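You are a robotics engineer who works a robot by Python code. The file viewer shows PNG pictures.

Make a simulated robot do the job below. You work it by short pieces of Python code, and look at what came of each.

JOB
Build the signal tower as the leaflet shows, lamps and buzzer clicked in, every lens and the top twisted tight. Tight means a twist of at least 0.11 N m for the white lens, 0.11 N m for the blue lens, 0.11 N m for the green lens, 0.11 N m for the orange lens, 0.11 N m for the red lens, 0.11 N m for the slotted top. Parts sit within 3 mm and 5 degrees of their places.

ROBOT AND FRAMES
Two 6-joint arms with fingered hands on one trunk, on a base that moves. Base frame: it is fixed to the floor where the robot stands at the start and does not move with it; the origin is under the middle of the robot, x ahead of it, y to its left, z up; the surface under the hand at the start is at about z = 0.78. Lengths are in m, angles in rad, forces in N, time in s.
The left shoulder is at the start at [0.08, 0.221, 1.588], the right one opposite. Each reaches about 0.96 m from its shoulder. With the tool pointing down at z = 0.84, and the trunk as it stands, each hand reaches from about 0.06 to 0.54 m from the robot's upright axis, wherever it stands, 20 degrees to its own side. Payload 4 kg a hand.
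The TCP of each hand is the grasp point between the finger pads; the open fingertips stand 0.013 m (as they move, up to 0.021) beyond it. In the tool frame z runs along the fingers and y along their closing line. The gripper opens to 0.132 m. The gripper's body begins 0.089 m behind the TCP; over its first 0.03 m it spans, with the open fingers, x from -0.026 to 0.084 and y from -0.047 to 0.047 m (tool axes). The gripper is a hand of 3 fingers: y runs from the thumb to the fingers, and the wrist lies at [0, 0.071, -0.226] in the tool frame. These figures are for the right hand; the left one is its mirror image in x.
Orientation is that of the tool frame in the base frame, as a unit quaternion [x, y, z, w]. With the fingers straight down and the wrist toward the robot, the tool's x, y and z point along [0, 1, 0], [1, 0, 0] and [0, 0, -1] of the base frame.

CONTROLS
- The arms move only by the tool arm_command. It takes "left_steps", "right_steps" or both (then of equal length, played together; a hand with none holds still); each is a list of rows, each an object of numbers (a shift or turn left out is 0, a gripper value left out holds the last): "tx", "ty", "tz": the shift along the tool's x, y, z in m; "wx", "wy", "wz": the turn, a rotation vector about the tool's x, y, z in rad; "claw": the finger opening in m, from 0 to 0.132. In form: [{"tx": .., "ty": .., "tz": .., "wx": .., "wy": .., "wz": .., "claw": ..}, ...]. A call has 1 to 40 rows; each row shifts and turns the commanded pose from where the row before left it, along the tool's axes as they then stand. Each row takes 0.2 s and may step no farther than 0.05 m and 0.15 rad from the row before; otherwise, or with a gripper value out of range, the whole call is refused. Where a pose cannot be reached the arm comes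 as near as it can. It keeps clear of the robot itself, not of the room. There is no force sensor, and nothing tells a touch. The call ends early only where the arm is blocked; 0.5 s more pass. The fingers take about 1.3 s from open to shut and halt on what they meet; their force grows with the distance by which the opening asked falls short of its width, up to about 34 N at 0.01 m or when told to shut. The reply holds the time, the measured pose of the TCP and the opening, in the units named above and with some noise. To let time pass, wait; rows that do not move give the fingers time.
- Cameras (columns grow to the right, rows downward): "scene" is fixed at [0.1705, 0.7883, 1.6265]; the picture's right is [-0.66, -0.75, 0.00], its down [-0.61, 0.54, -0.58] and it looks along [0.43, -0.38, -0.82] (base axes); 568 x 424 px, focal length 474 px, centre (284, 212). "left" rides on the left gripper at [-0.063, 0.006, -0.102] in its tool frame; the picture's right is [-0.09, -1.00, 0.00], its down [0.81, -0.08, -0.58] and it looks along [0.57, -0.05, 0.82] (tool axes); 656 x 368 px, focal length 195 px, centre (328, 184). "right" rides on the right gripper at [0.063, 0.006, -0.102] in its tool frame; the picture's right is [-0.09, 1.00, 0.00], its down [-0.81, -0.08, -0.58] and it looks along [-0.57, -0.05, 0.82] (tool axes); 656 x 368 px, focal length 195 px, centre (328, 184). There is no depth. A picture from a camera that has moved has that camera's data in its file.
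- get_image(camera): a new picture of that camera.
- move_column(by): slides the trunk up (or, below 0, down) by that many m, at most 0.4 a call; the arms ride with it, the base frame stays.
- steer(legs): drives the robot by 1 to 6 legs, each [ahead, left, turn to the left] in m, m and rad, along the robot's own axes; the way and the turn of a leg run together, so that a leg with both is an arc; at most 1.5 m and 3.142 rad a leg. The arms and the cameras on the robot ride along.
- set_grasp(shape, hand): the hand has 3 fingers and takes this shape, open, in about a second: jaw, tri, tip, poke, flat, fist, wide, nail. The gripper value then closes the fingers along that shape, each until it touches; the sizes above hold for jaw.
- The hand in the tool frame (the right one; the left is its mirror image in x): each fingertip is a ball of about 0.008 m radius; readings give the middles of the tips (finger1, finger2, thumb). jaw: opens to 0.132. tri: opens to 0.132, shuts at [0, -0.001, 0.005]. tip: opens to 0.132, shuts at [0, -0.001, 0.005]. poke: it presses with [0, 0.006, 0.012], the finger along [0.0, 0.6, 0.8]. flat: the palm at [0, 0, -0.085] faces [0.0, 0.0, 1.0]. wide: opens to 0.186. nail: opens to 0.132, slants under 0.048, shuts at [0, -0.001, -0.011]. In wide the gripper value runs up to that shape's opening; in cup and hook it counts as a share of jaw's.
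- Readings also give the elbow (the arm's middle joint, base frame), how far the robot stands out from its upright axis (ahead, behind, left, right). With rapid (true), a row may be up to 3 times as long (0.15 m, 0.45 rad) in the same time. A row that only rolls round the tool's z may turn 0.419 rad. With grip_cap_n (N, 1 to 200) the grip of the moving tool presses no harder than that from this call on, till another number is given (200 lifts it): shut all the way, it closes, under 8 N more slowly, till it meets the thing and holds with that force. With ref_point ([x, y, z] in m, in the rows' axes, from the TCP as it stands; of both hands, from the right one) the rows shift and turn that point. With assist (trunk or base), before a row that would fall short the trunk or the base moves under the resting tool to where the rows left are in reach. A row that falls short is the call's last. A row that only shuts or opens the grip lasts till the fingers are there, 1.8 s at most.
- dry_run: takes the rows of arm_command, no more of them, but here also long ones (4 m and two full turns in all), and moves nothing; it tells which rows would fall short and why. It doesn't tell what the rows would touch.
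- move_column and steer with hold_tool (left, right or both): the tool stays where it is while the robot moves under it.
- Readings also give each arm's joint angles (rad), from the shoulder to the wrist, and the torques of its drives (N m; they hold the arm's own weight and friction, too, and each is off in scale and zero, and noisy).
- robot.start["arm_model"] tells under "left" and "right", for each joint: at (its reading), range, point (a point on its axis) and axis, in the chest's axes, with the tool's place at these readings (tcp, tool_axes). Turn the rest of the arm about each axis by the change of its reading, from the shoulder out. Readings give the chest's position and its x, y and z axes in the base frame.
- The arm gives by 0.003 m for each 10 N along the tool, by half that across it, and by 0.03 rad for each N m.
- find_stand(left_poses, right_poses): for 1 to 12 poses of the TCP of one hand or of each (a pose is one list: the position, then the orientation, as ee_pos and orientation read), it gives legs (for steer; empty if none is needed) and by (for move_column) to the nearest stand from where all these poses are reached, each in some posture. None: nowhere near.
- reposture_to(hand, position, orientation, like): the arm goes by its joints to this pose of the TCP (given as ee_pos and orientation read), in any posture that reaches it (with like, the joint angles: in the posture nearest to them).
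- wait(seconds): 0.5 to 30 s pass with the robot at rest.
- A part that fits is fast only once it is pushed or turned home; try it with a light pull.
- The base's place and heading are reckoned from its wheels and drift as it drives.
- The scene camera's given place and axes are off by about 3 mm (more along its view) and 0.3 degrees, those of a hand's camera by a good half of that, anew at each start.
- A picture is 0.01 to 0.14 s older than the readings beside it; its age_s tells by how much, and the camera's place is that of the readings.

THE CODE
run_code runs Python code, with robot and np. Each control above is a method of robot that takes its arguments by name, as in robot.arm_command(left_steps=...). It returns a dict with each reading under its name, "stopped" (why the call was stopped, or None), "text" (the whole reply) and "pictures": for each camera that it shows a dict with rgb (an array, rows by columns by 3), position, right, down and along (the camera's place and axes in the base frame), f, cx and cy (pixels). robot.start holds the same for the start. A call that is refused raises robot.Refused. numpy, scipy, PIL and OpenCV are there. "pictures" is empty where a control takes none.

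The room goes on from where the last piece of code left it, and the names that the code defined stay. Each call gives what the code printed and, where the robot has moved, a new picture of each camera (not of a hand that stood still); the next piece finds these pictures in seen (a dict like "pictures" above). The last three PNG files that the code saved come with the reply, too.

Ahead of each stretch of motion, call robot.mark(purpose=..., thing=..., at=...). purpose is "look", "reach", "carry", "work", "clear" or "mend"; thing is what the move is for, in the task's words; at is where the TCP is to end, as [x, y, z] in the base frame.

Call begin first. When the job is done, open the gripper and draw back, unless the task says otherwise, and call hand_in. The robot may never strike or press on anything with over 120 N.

Request:
begin()

```text
The code runs in /workdir/runs/start0.
clock: 0.0
left_ee_pos: [0.7295, 0.2214, 1.0472]
left_orientation: [0.685, 0.686, 0.174, 0.175]
left_width: 0.132
left_shape: jaw
left_fingertips: [[-0.0119, 0.0741, 0.0053], [0.013, 0.0748, 0.0049], [0.0001, -0.0748, 0.0039]]
left_joint angles: [0.0, 0.642, 0.0, 0.956, 0.0, -1.794, 0.0]
left_joint torques: [-0.69, 19.78, 0.5, 6.43, 0.05, -0.09, 0.03]
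left_elbow: [0.3347, 0.222, 1.3098]
right_ee_pos: [0.5585, 0.1047, 1.0478]
right_orientation: [0.708, 0.707, 0.0, 0.0]
right_width: 0.1319
right_shape: jaw
right_fingertips: [[0.0119, 0.0738, 0.0051], [-0.0126, 0.0738, 0.0044], [0.0001, -0.0754, 0.0038]]
right_joint angles: [-0.538, 0.822, 0.0, 0.607, 0.374, -2.021, 0.599]
right_joint torques: [0.51, 23.81, -0.1, 8.37, 0.17, -0.03, 0.17]
right_elbow: [0.3343, -0.0688, 1.3572]
trunk travel left (down, up): [-0.84, 0.0]
robot x, y, heading: [0.003, -0.0008, -0.007]
stands out: [0.807, 0.29, 0.294, 0.318]
chest position: [0.006, 0.0019, 1.5871]
chest axes: [[1.0, 0.0, -0.0035], [0.0, 1.0, -0.0009], [0.0035, 0.0009, 1.0]]
at 0 s; pictures: scene, right, left
```

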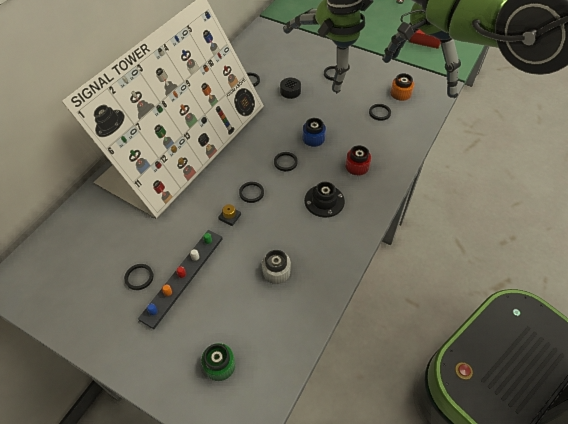

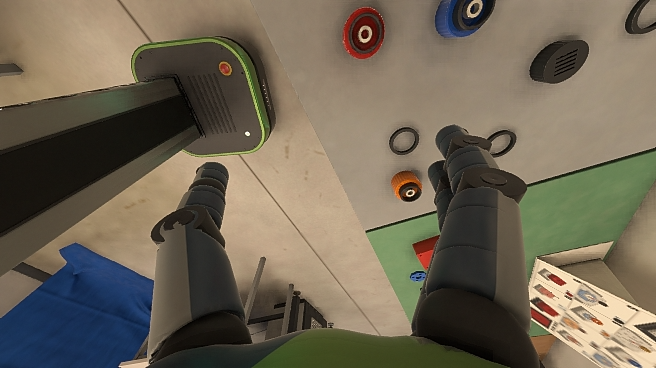

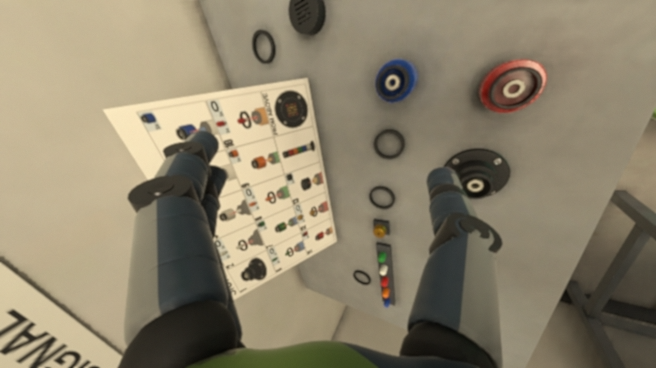

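```python
from PIL import Image
import cv2
print(robot.start.keys())
print(robot.start['arm_model'])
P=robot.start['pictures']
for k,v in P.items():
    print(k,{a:b for a,b in v.items() if a!='rgb'})
def crop(img,box,s,name):
    im=Image.fromarray(np.asarray(img).astype(np.uint8)).crop(box)
    im=im.resize((int(im.width*s),int(im.height*s)),Image.LANCZOS); im.save(name)
def avg(cam,n=10):
    ims=[robot.get_image(camera=cam)['pictures'][cam] for i in range(n)]
    r=dict(ims[-1]); r['rgb']=np.mean([i['rgb'].astype(float) for i in ims],0).round().astype(np.uint8); return r
S0=avg('scene');L0=avg('left');R0=avg('right')
crop(S0['rgb'],(55,0,275,225),5,'a.png')
crop(L0['rgb'],(95,70,345,305),4.5,'b.png')
crop(S0['rgb'],(100,40,440,400),3.4,'c.png')
```

```text
dict_keys(['stopped', 'text', 'clock', 'left_ee_pos', 'left_orientation', 'left_width', 'left_shape', 'left_fingertips', 'left_joint angles', 'left_joint torques', 'left_elbow', 'right_ee_pos', 'right_orientation', 'right_width', 'right_shape', 'right_fingertips', 'right_joint angles', 'right_joint torques', 'right_elbow', 'trunk travel left (down, up)', 'robot x, y, heading', 'stands out', 'chest position', 'chest axes', 'pictures', 'arm_model'])
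{'left': {'at': [0.0, 0.64246, 0.0, 0.95644, 0.0, -1.79455, 0.00035], 'range': [[-1.8675, 1.8675], [-1.15192, 2.16421], [0.0, 0.0], [0.03491, 2.56563], [-2.86234, 2.86234], [-2.00713, 2.00713], [-3.00197, 3.00197]], 'point': [[0.074, 0.2192, 0.1042], [0.0744, 0.2193, 0.0006], [0.1421, 0.2194, -0.0892], [0.3304, 0.2196, -0.276], [0.441, 0.2197, -0.3104], [0.6735, 0.2197, -0.3031], [0.6601, 0.2197, -0.3718]], 'axis': [[-0.0035, -0.0009, 1.0], [0.0001, -1.0, -0.0009], [0.0, 0.0, 0.0], [0.0001, -1.0, -0.0009], [-0.9995, 0.0, -0.0316], [0.0001, -1.0, -0.0009], [0.191, -0.0009, 0.9816]], 'slides': [False, False, False, False, False, False, False], 'tcp': [0.721, 0.2199, -0.5347], 'tool_axes': [[-0.0004, 1.0, 0.001], [0.8747, -0.0001, 0.4846], [0.4846, 0.001, -0.8747]]}, 'right': {'at': [-0.53721, 0.82222, 0.0, 0.60703, 0.37315, -2.02161, 0.59812], 'range': [[-1.8675, 1.8675], [-1.15192, 2.16421], [0.0, 0.0], [0.03491, 2.56563], [-2.86234, 2.86234], [-2.00713, 2.00713], [-3.00197, 3.00197]], 'point': [[0.074, -0.2224, 0.1038], [0.0744, -0.2223, 0.0002], [0.1454, -0.1801, -0.0761], [0.3334, -0.0683, -0.2262], [0.422, -0.0155, -0.2788], [0.62, 0.1023, -0.3109], [0.5753, 0.1024, -0.3648]], 'axis': [[0.0035, 0.0009, -1.0], [0.5118, -0.8591, 0.001], [0.0, 0.0, 0.0], [0.5118, -0.8591, 0.001], [0.851, 0.5068, -0.1377], [0.4336, -0.826, -0.3601], [-0.6374, 0.0012, -0.7705]], 'slides': [False, False, False, False, False, False, False], 'tcp': [0.5508, 0.1026, -0.537], 'tool_axes': [[0.0003, 1.0, 0.0013], [1.0, -0.0003, 0.007], [0.007, 0.0013, -1.0]]}}
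scene {'position': array([0.1705, 0.7883, 1.6265]), 'right': array([-0.6647, -0.7471,  0.    ]), 'down': array([-0.6095,  0.5423, -0.5782]), 'along': array([ 0.432 , -0.3844, -0.8159]), 'f': 473.7, 'cx': 284.0, 'cy': 212.0, 'age_s': 0.023}
right {'position': array([0.565 , 0.1681, 1.1491]), 'right': array([ 9.957e-01, -9.250e-02,  2.000e-04]), 'down': array([-0.0758, -0.8149,  0.5747]), 'along': array([-0.053 , -0.5722, -0.8184]), 'f': 194.8, 'cx': 328.0, 'cy': 184.0, 'age_s': 0.032}
left {'position': array([0.6839, 0.1599, 1.1394]), 'right': array([-0.8743, -0.0927, -0.4765]), 'down': array([-0.3424,  0.8135,  0.47  ]), 'along': array([ 0.344,  0.574, -0.743]), 'f': 194.8, 'cx': 328.0, 'cy': 184.0, 'age_s': 0.016}
at 0 s; pictures: a.png, b.png, c.png
```

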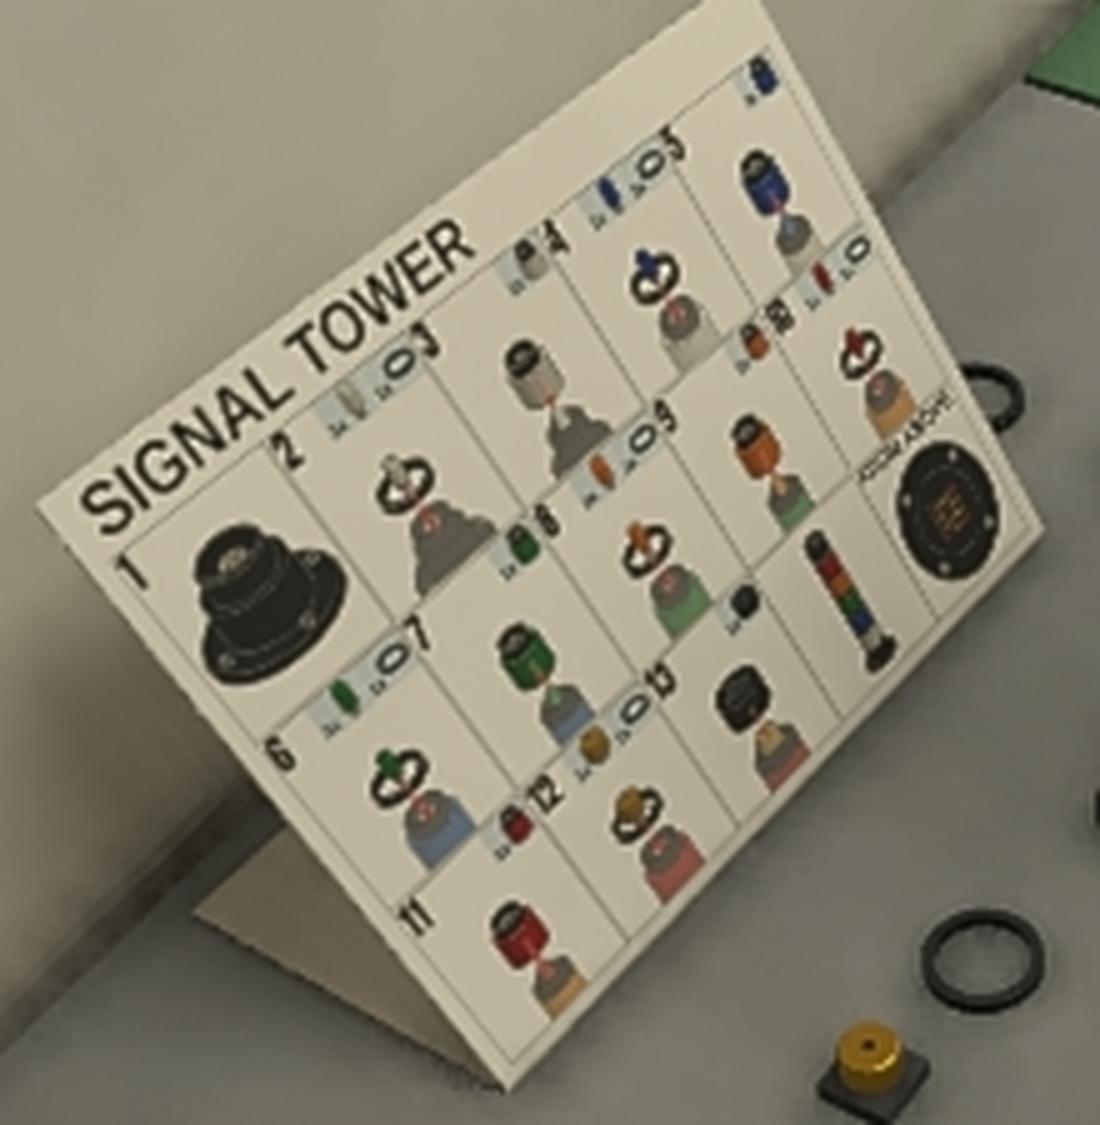

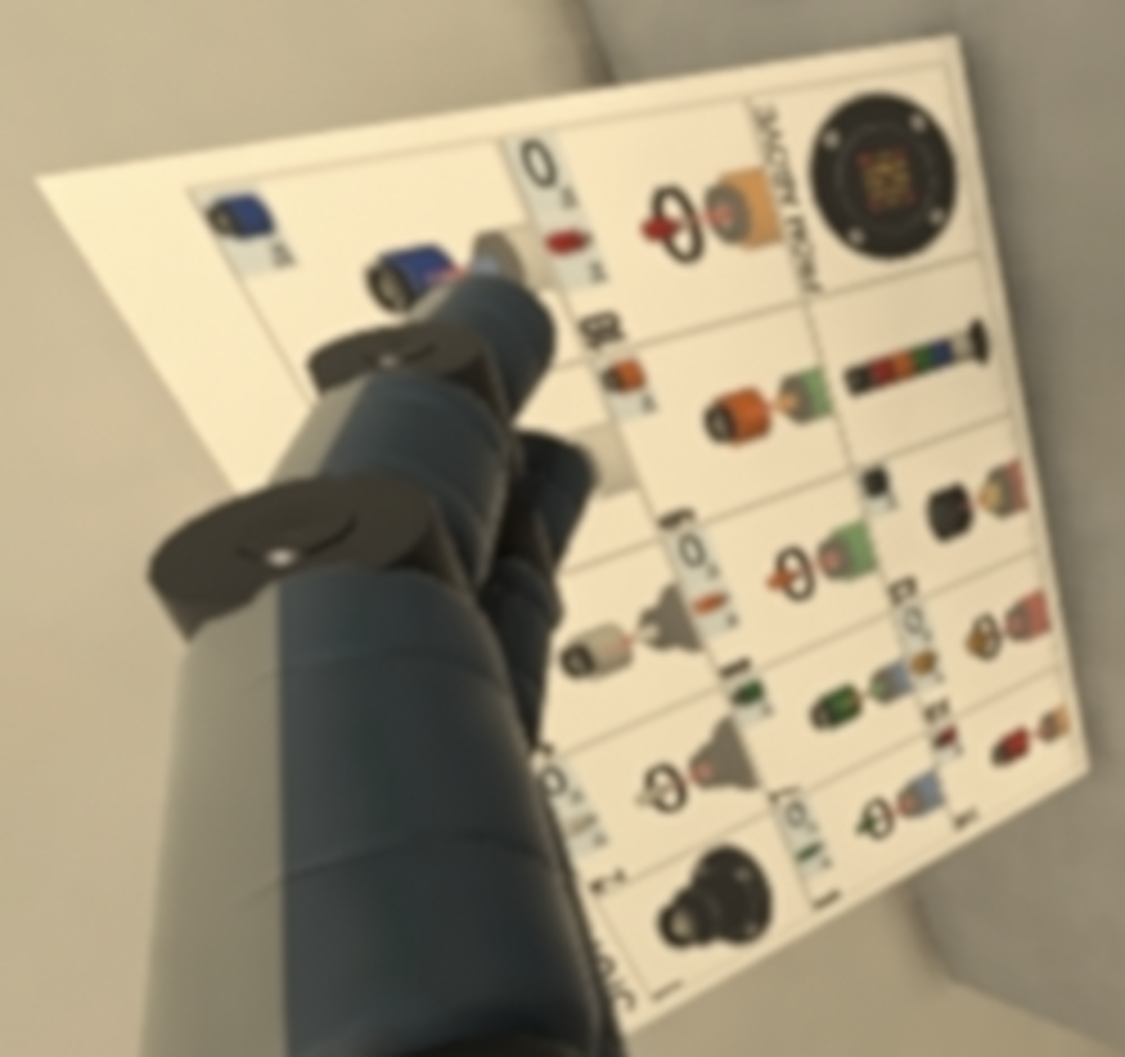

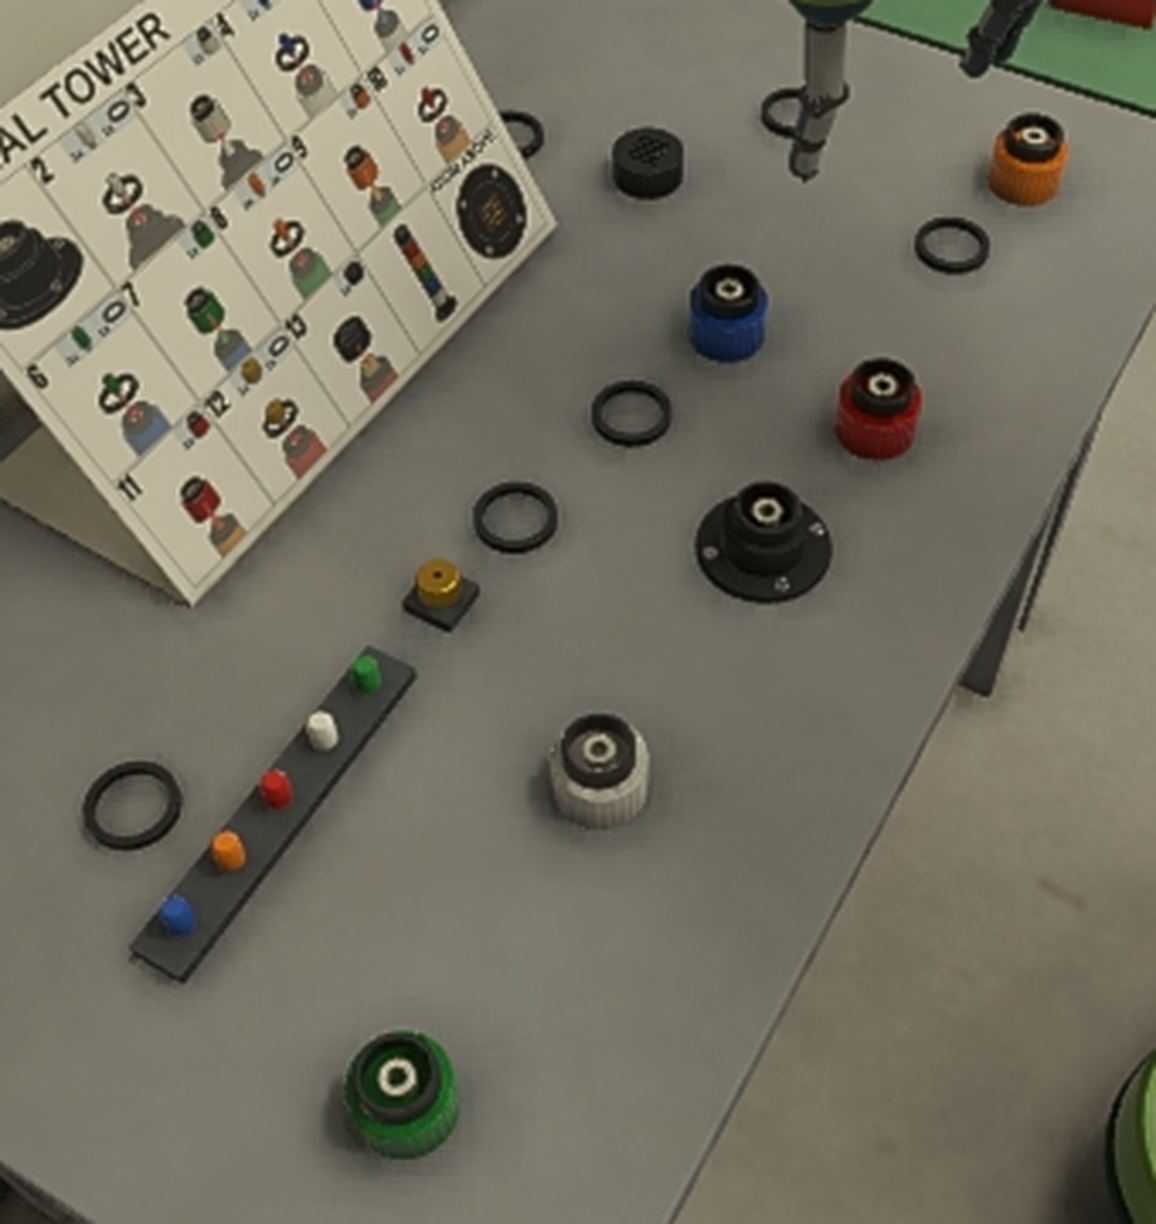

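```python
def ray(p,u,v):
    d=np.array(p['along'])+np.array(p['right'])*(u-p['cx'])/p['f']+np.array(p['down'])*(v-p['cy'])/p['f']
    return d/np.linalg.norm(d)
def onz(p,u,v,z):
    d=ray(p,u,v); o=np.array(p['position']); return o+d*(z-o[2])/d[2]
def proj(p,X):
    d=np.asarray(X)-np.array(p['position']); z=d@np.array(p['along'])
    return np.stack([p['cx']+p['f']*(d@np.array(p['right']))/z,p['cy']+p['f']*(d@np.array(p['down']))/z],-1)
def tri(obs):
    A=np.zeros((3,3));b=np.zeros(3)
    for p,u,v in obs:
        d=ray(p,u,v);M=np.eye(3)-np.outer(d,d);A+=M;b+=M@np.array(p['position'])
    X=np.linalg.solve(A,b)
    return X,[np.round(proj(p,X)-[u,v],1) for p,u,v in obs]
crop(R0['rgb'],(320,0,656,230),4,'a.png')
crop(L0['rgb'],(340,40,560,320),4.5,'b.png')
crop(R0['rgb'],(500,230,656,368),7,'c.png')
for n,(u,v) in dict(r1=(139,277),r2=(251,192),r3=(286,161),r4=(380,112),r5=(332,73),r6=(251,79),base=(324,200),white=(276,272),green=(218,366),blue=(314,136),red=(358,165),orange=(402,91),top=(290,90),buz=(230,215),lb=(152,312),lg=(208,241)).items():
    print(n,onz(S0,u,v,0.78).round(3))
```

```text
r1 [0.692 0.711 0.78 ]
r2 [0.71  0.408 0.78 ]
r3 [0.726 0.287 0.78 ]
r4 [ 0.69  -0.005  0.78 ]
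r5 [ 0.882 -0.023  0.78 ]
r6 [1.012 0.161 0.78 ]
base [0.584 0.301 0.78 ]
white [0.519 0.5   0.78 ]
green [0.446 0.701 0.78 ]
blue [0.741 0.181 0.78 ]
red [0.604 0.169 0.78 ]
orange [ 0.705 -0.11   0.78 ]
top [0.907 0.111 0.78 ]
buz [0.691 0.483 0.78 ]
lb [0.611 0.733 0.78 ]
lg [0.669 0.558 0.78 ]
at 0 s; pictures: a.png, b.png, c.png
```

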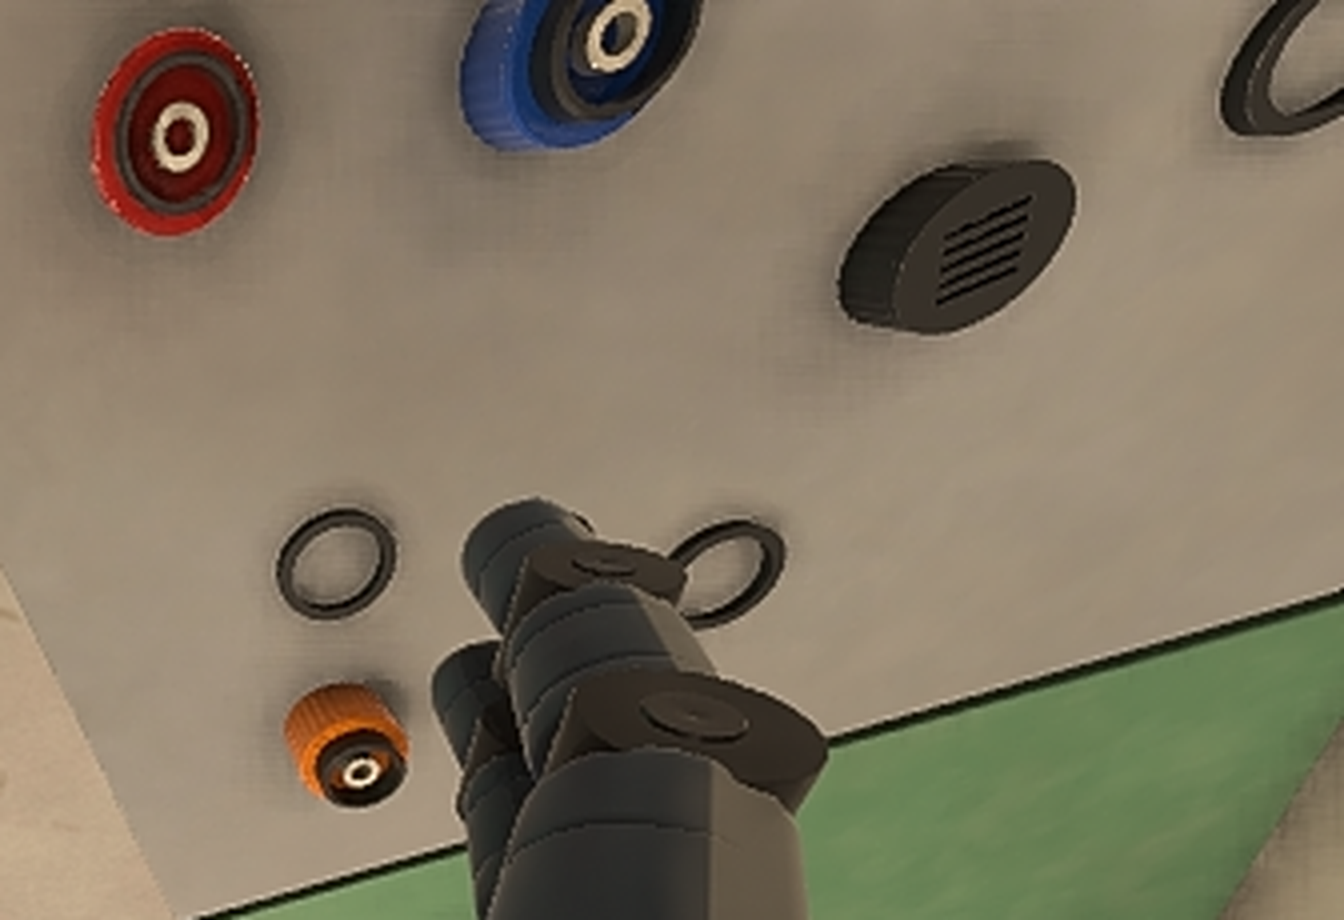

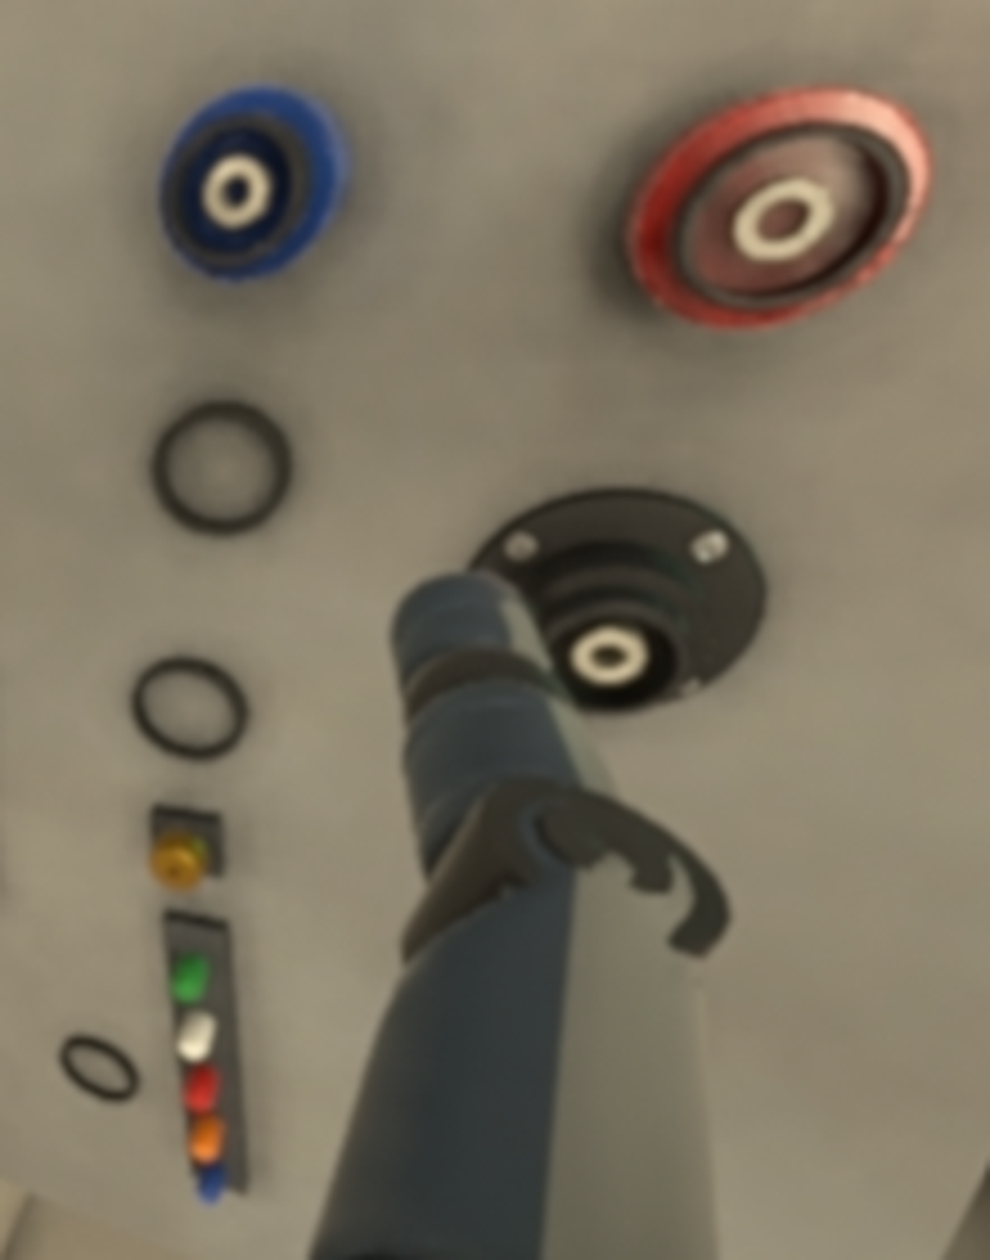

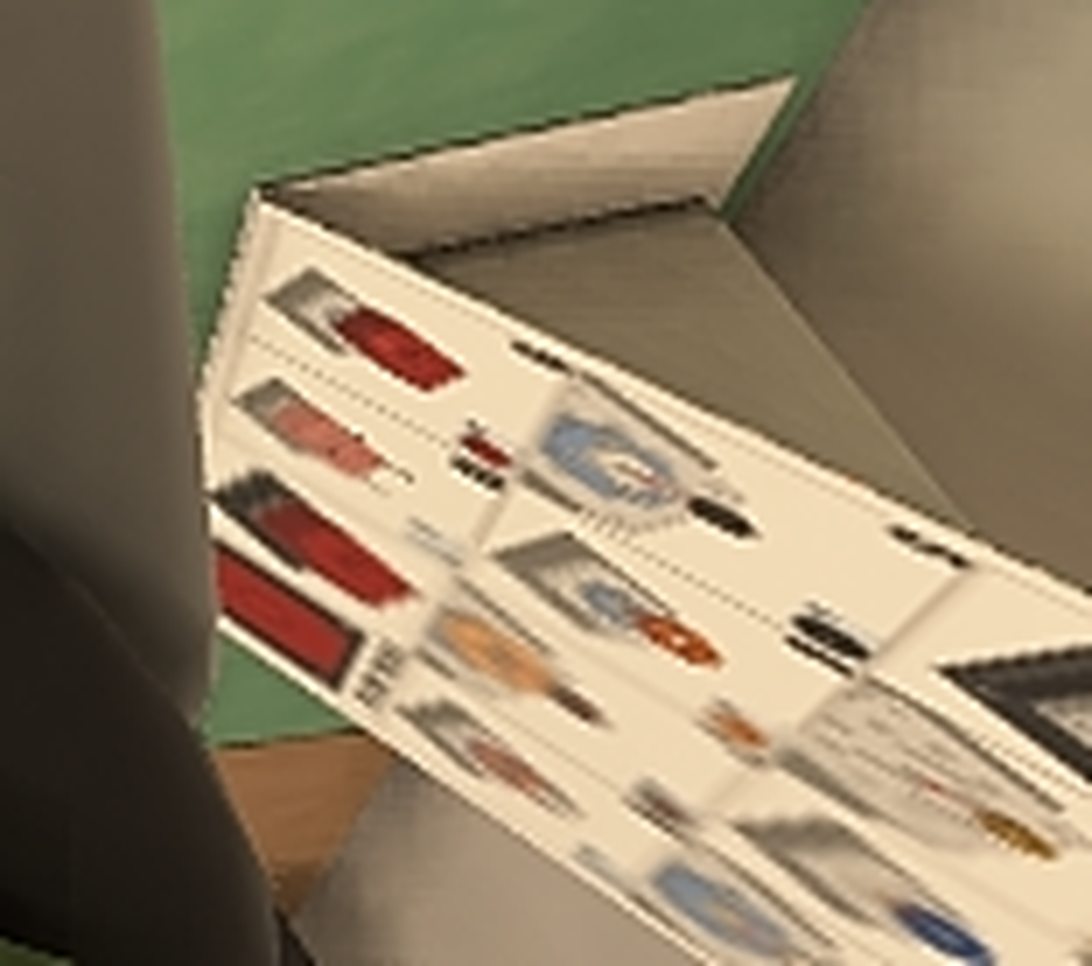

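```python
def zoom(p,c,h,s,name=None,pts=None,curves=None,gain=1.0,gamma=1.0):
    u0=int(round(c[0]-h));v0=int(round(c[1]-h))
    im=Image.fromarray(p['rgb']).crop((u0,v0,u0+2*h,v0+2*h)).resize((2*h*s,2*h*s),Image.BICUBIC)
    a=np.array(im).astype(float)
    a=np.ascontiguousarray(np.clip(255*(a*gain/255)**gamma,0,255).astype(np.uint8))
    if curves:
        for k,C in enumerate(curves):
            q=(proj(p,C)-[u0,v0])*s
            for x in q: cv2.circle(a,(int(round(x[0])),int(round(x[1]))),1,[(0,255,0),(255,0,255),(0,255,255),(255,255,0)][k%4],-1)
    cv2.putText(a,f'{u0},{v0} x{s}',(3,14),cv2.FONT_HERSHEY_SIMPLEX,0.45,(255,255,0),1)
    if name: Image.fromarray(a).save(name)
    return a
def circ(c,r,n=48):
    t=np.linspace(0,2*np.pi,n,endpoint=False); return np.array(c)+r*np.stack([np.cos(t),np.sin(t),0*t],1)
def grid(ims,nc,name):
    H=max(i.shape[0] for i in ims);W=max(i.shape[1] for i in ims)
    nr=(len(ims)+nc-1)//nc;G=np.zeros((nr*H,nc*W,3),np.uint8)
    for k,i in enumerate(ims): G[k//nc*H:k//nc*H+i.shape[0],k%nc*W:k%nc*W+i.shape[1]]=i
    Image.fromarray(G).save(name)
grid([zoom(S0,c,24,10,gamma=0.7) for c in [(324,198),(276,266),(218,361),(314,131),(358,160),(290,88)]],3,'a.png')
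grid([zoom(S0,c,24,10,gamma=0.7) for c in [(230,214),(201,246),(173,281),(152,309),(139,277),(251,192)]],3,'b.png')
print(tri([(S0,325.7,190.1),(L0,475.4,185.8)]))
print(tri([(S0,359.7,153.2),(L0,514.2,88.9),(R0,365.2,34.2)]))
print(tri([(S0,314.7,125),(L0,392.7,82.4),(R0,474.5,8.5)]))
print(tri([(S0,404.5,79.9),(R0,410.3,193.1)]))
print(tri([(S0,380,112),(R0,404.2,141)]))
print(tri([(S0,285.8,161.3),(L0,389.3,144)]))
print(tri([(S0,251.7,192),(L0,382.2,197.4)]))
print(tri([(S0,139,276.8),(L0,362,277.5)]))
print('edge',onz(S0,285,424,.78),onz(S0,440,130,.78),onz(R0,367,231,.78),onz(R0,255,0,.78))
print('leaflet',onz(S0,157,218,.78),onz(S0,264,106,.78), tri([(S0,62,101),(L0,235,299)]))
```

```text
(array([0.58603727, 0.30536431, 0.81919152]), [array([-2.6, -0.5]), array([ 4.7, -0.9])])
(array([0.61031985, 0.17641529, 0.8244273 ]), [array([-3.4, -0.9]), array([ 3.9, -2.6]), array([-3.8,  1.5])])
(array([0.74330187, 0.18978422, 0.82834286]), [array([-2.8, -2.1]), array([ 3.1, -1.5]), array([-4.5,  1. ])])
(array([ 0.71865347, -0.11853407,  0.80463554]), [array([-2.4, -0.2]), array([-2.5,  1.6])])
(array([ 0.69566372, -0.00095808,  0.78203387]), [array([-2.5, -0.9]), array([-3.5,  1.5])])
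(array([0.72892509, 0.29241215, 0.78417505]), [array([-2.1, -1. ]), array([ 3.2, -0.9])])
(array([0.71153363, 0.41052173, 0.78458282]), [array([-2.1, -1.3]), array([ 2.6, -0.5])])
(array([0.6952863 , 0.71297858, 0.78555724]), [array([-2.1, -1.7]), array([ 1.8, -0.2])])
edge [0.29481308 0.67544373 0.78      ] [ 0.54727701 -0.06825339  0.78      ] [ 0.63453867 -0.25944785  0.78      ] [0.46887319 0.23105342 0.78      ]
leaflet [0.79002257 0.60605686 0.78      ] [0.90594793 0.20358439 0.78      ] (array([0.93502169, 0.64919001, 1.03574432]), [array([0.8, 1.7]), array([-1.5,  0.5])])
at 0 s; pictures: a.png, b.png
```

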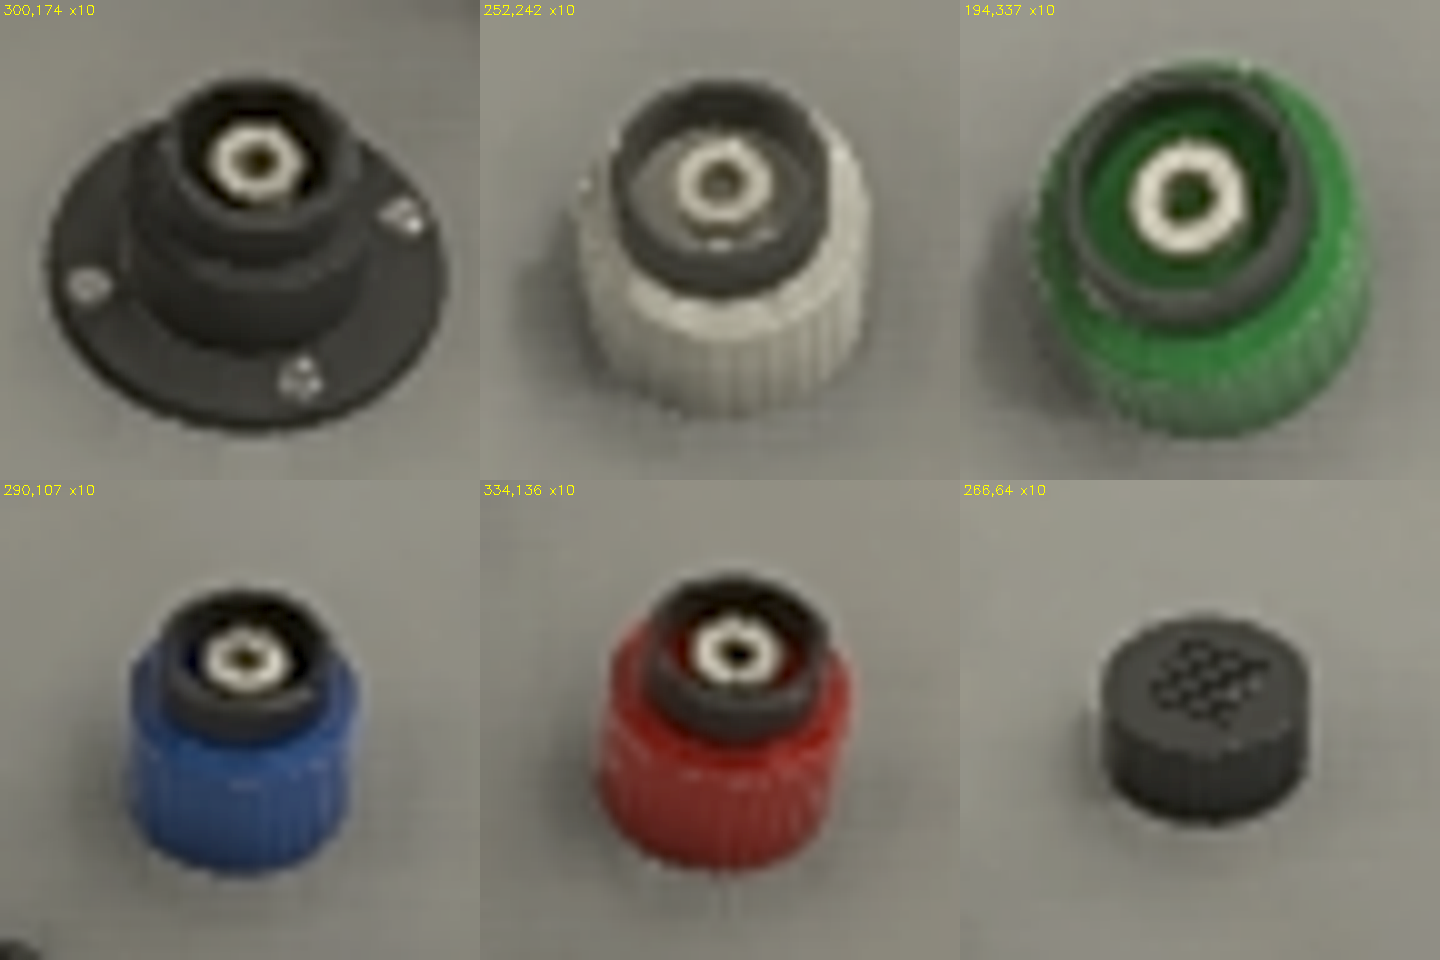

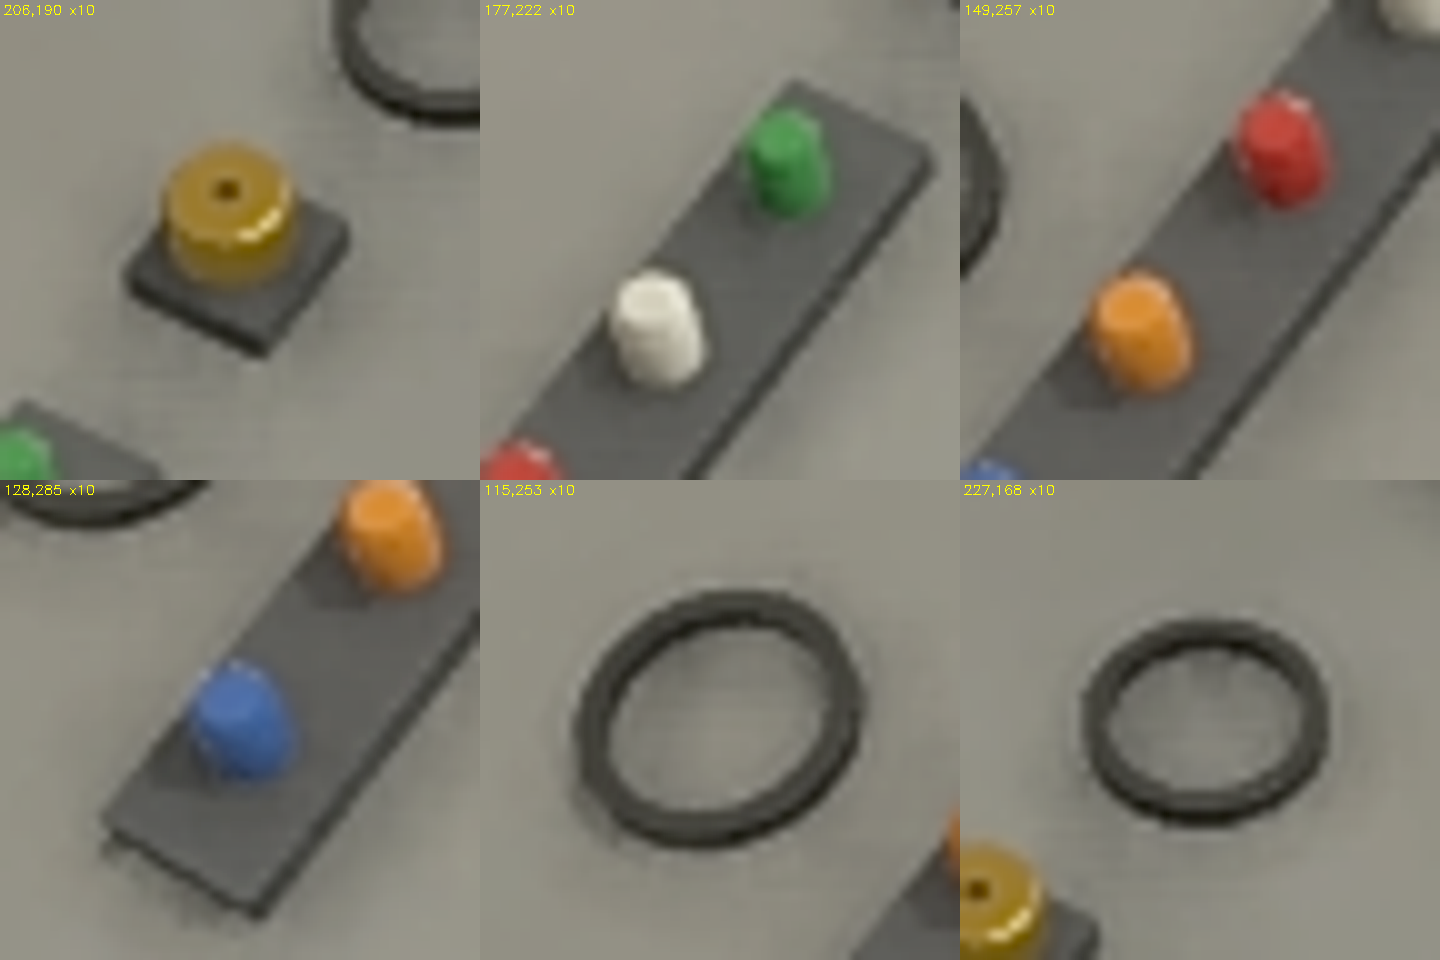

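```python
from scipy.spatial.transform import Rotation as Rot
from scipy.optimize import least_squares
AM=robot.start['arm_model']
def rodr(a,t):
    a=np.asarray(a,float);K=np.array([[0,-a[2],a[1]],[a[2],0,-a[0]],[-a[1],a[0],0]]);return np.eye(3)+np.sin(t)*K+(1-np.cos(t))*K@K
JI=[0,1,3,4,5,6]
def fk(h,q,full=False):
    m=AM[h];R=np.eye(3);t=np.zeros(3);ax=[];pt=[]
    for j in JI:
        a=np.array(m['axis'][j]);a=a/np.linalg.norm(a);p=np.array(m['point'][j])
        ax.append(R@a);pt.append(R@p+t)
        Rj=rodr(a,q[j]-m['at'][j]); t=t+R@(p-Rj@p);R=R@Rj
    T=np.array(m['tool_axes']).T;U,_,V=np.linalg.svd(T);T=U@V
    p=R@np.array(m['tcp'])+t
    if full: return p,R@T,np.array(ax),np.array(pt)
    return p,R@T
def jac(h,q):
    p,R,ax,pt=fk(h,q,True);return np.vstack([np.cross(ax,p-pt).T,ax.T])
def ik(h,p,R,q0,it=40):
    q=np.array(q0,float);rg=np.array(AM[h]['range'])
    for i in range(it):
        pp,RR,ax,pt=fk(h,q,True)
        e=np.r_[p-pp,Rot.from_matrix(R@RR.T).as_rotvec()*0.3]
        if np.linalg.norm(e)<1e-4: return q,True
        J=np.vstack([np.cross(ax,pp-pt).T,ax.T*0.3])
        d=J.T@np.linalg.solve(J@J.T+1e-5*np.eye(6),e);n=np.abs(d).max()
        if n>0.4:d*=0.4/n
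        q[JI]+=d;q=np.clip(q,rg[:,0],rg[:,1])
    return q,False
def Rd(yaw):
    # fingers down; tool y points along heading 'yaw' (deg)
    a=np.radians(yaw);y=np.array([np.cos(a),np.sin(a),0]);z=np.array([0,0,-1.]);return np.stack([np.cross(y,z),y,z],1)
print(Rd(0))
def ikall(h,p,R):
    out=[]
    for q4,q5,q6 in [(0,-1.2,0),(0,1,0),(1.5,-1.2,1.5),(-1.5,-1.2,-1.5),(1.5,-1.2,-1.5),(-1.5,-1.2,1.5),(0,-.6,2.7),(0,-.6,-2.7),(2.5,1,0),(-2.5,1,0)]:
        q,ok=ik(h,p,R,[0,0.6,0,1.0,q4,q5,q6])
        if ok and not any(np.abs(q-o).max()<0.05 for o in out): out.append(q)
    return out
# left arm, tower 0.5 ahead, y=0 in chest frame
for dz in (-0.75,-0.6,-0.45):
  print('dz',dz)
  for yaw in range(-180,180,30):
    s=ikall('left',np.array([0.5,0.0,dz]),Rd(yaw))
    print(yaw,[q[JI].round(2).tolist() for q in s])
rs=[robot.get_image(camera='left') for i in range(20)]
print(rs[0].keys())
print(np.std([r['pictures']['left']['position'] for r in rs],0),np.std([r['pictures']['left']['along'] for r in rs],0))
print(rs[0]['text'])
```

```text
[[-0.  1.  0.]
 [ 1.  0.  0.]
 [ 0.  0. -1.]]
dz -0.75
-180 [[-0.56, 0.21, 0.97, -0.6, -0.65, -2.2], [-0.56, 0.21, 0.96, 2.55, 0.65, 0.94]]
-150 [[-0.61, 0.31, 0.82, -0.79, -0.96, -1.59], [-0.61, 0.31, 0.82, 2.36, 0.96, 1.55]]
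-120 [[-0.63, 0.48, 0.53, -0.75, -1.22, -1.13], [-0.63, 0.48, 0.53, 2.39, 1.22, 2.01]]
-90 []
-60 []
-30 []
0 []
30 []
60 [[-0.33, 0.53, 0.44, 0.73, -1.24, 1.04], [-0.33, 0.53, 0.44, -2.41, 1.24, -2.1]]
90 [[-0.34, 0.33, 0.78, 0.8, -1.02, 1.51], [-0.34, 0.33, 0.78, -2.35, 1.02, -1.63]]
120 [[-0.39, 0.22, 0.95, 0.66, -0.7, 2.07], [-0.39, 0.22, 0.95, -2.48, 0.7, -1.07]]
150 []
dz -0.6
-180 [[-0.56, 0.09, 1.57, -0.39, -1.08, -2.5], [-0.56, 0.09, 1.57, 2.75, 1.08, 0.64]]
-150 [[-0.61, 0.17, 1.48, -0.64, -1.36, -1.96], [-0.61, 0.17, 1.48, 2.51, 1.36, 1.18]]
-120 [[-0.63, 0.27, 1.34, -0.69, -1.67, -1.52], [-0.63, 0.27, 1.34, 2.45, 1.67, 1.62]]
-90 [[-0.6, 0.37, 1.19, -0.6, -1.94, -1.08], [-0.6, 0.37, 1.19, 2.54, 1.94, 2.06]]
-60 []
-30 []
0 []
30 [[-0.36, 0.39, 1.16, 0.57, -1.98, 1.0], [-0.36, 0.39, 1.16, -2.57, 1.98, -2.14]]
60 [[-0.33, 0.29, 1.31, 0.69, -1.72, 1.44], [-0.33, 0.29, 1.31, -2.45, 1.72, -1.7]]
90 [[-0.34, 0.18, 1.45, 0.66, -1.41, 1.88], [-0.34, 0.18, 1.45, -2.48, 1.41, -1.26]]
120 [[-0.39, 0.1, 1.56, 0.46, -1.12, 2.4], [-0.39, 0.1, 1.56, -2.69, 1.12, -0.74]]
150 []
dz -0.45
-180 [[-0.56, 0.17, 1.92, -0.34, -1.48, -2.66], [-0.56, 0.17, 1.92, 2.8, 1.48, 0.48]]
-150 [[-0.61, 0.24, 1.83, -0.63, -1.7, -2.21], [-0.61, 0.24, 1.83, 2.52, 1.7, 0.93]]
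-120 [[-0.62, 0.33, 1.7, -0.77, -1.98, -1.81], [-0.62, 0.33, 1.7, 2.37, 1.98, 1.34]]
-90 []
-60 []
-30 []
0 []
30 []
60 []
90 [[-0.34, 0.25, 1.81, 0.67, -1.75, 2.14], [-0.34, 0.25, 1.81, -2.48, 1.75, -1.0]]
120 [[-0.39, 0.18, 1.91, 0.41, -1.51, 2.58], [-0.39, 0.18, 1.91, -2.73, 1.51, -0.56]]
150 []
dict_keys(['stopped', 'text', 'taken', 'pictures'])
[2.22044605e-16 2.77555756e-17 2.22044605e-16] [1.11022302e-16 0.00000000e+00 2.22044605e-16]
taken
at 0 s; pictures: none, as the robot has not moved
```

```python
def yawrange(h,p,start):
    sg=1 if h=='left' else -1
    q,ok=ik(h,p,Rd(start),[0,0.3,0,1.2,-0.6*sg,-1.3,-2.0*sg])
    if not ok: return None
    res=[]
    for d in (-5,5):
        y=start;qq=q.copy()
        while abs(y-start)<340:
            q2,ok=ik(h,p,Rd(y+d),qq,15)
            if not ok or np.abs(q2-qq).max()>0.5:break
            y+=d;qq=q2
        res.append(y)
    return res
print('left arm, target straight ahead of shoulder at r; yaw range')
for dz in (-0.8,-0.75,-0.7,-0.65,-0.6,-0.55,-0.5,-0.45,-0.4):
    print(dz,[(r,yawrange('left',np.array([0.074+r,0.2192,dz]),-150)) for r in (0.3,0.35,0.4,0.45,0.5,0.55,0.6,0.65,0.7,0.75)])
```

```text
left arm, target straight ahead of shoulder at r; yaw range
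-0.8 [(0.3, [-175, 175]), (0.35, [-175, 175]), (0.4, [-175, -65]), (0.45, [-175, -110]), (0.5, None), (0.55, None), (0.6, None), (0.65, None), (0.7, None), (0.75, None)]
-0.75 [(0.3, [-175, 175]), (0.35, [-175, 175]), (0.4, [-175, 175]), (0.45, [-175, -55]), (0.5, [-175, -100]), (0.55, [-175, -145]), (0.6, None), (0.65, None), (0.7, None), (0.75, None)]
-0.7 [(0.3, [-175, -35]), (0.35, [-175, -30]), (0.4, [-175, 175]), (0.45, [-175, 175]), (0.5, [-175, -60]), (0.55, [-175, -100]), (0.6, [-175, -150]), (0.65, None), (0.7, None), (0.75, None)]
-0.65 [(0.3, [-175, -60]), (0.35, [-175, -55]), (0.4, [-175, -50]), (0.45, [-175, -40]), (0.5, [-175, 170]), (0.55, [-175, -70]), (0.6, [-175, -110]), (0.65, None), (0.7, None), (0.75, None)]
-0.6 [(0.3, [-175, -75]), (0.35, [-170, -70]), (0.4, [-170, -65]), (0.45, [-170, -60]), (0.5, [-170, -50]), (0.55, [-170, -25]), (0.6, [-170, -80]), (0.65, [-175, -125]), (0.7, None), (0.75, None)]
-0.55 [(0.3, [-170, -85]), (0.35, [-170, -80]), (0.4, [-170, -80]), (0.45, [-170, -75]), (0.5, [-170, -70]), (0.55, [-170, -55]), (0.6, [-170, -55]), (0.65, [-170, -100]), (0.7, [-175, -145]), (0.75, None)]
-0.5 [(0.3, [-170, -95]), (0.35, [-170, -90]), (0.4, [-170, -90]), (0.45, [-170, -85]), (0.5, [-170, -80]), (0.55, [-170, -70]), (0.6, [-170, -50]), (0.65, [-170, -80]), (0.7, [-170, -125]), (0.75, None)]
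-0.45 [(0.3, [-170, -105]), (0.35, [-170, -105]), (0.4, [-170, -100]), (0.45, [-170, -95]), (0.5, [-170, -90]), (0.55, [-170, -85]), (0.6, [-170, -70]), (0.65, [-170, -65]), (0.7, [-170, -105]), (0.75, None)]
-0.4 [(0.3, [-170, -115]), (0.35, [-170, -115]), (0.4, [-170, -110]), (0.45, [-170, -105]), (0.5, [-170, -100]), (0.55, [-170, -90]), (0.6, [-170, -85]), (0.65, [-170, -50]), (0.7, [-170, -95]), (0.75, [-170, -140])]
at 0 s; pictures: none, as the robot has not moved
```

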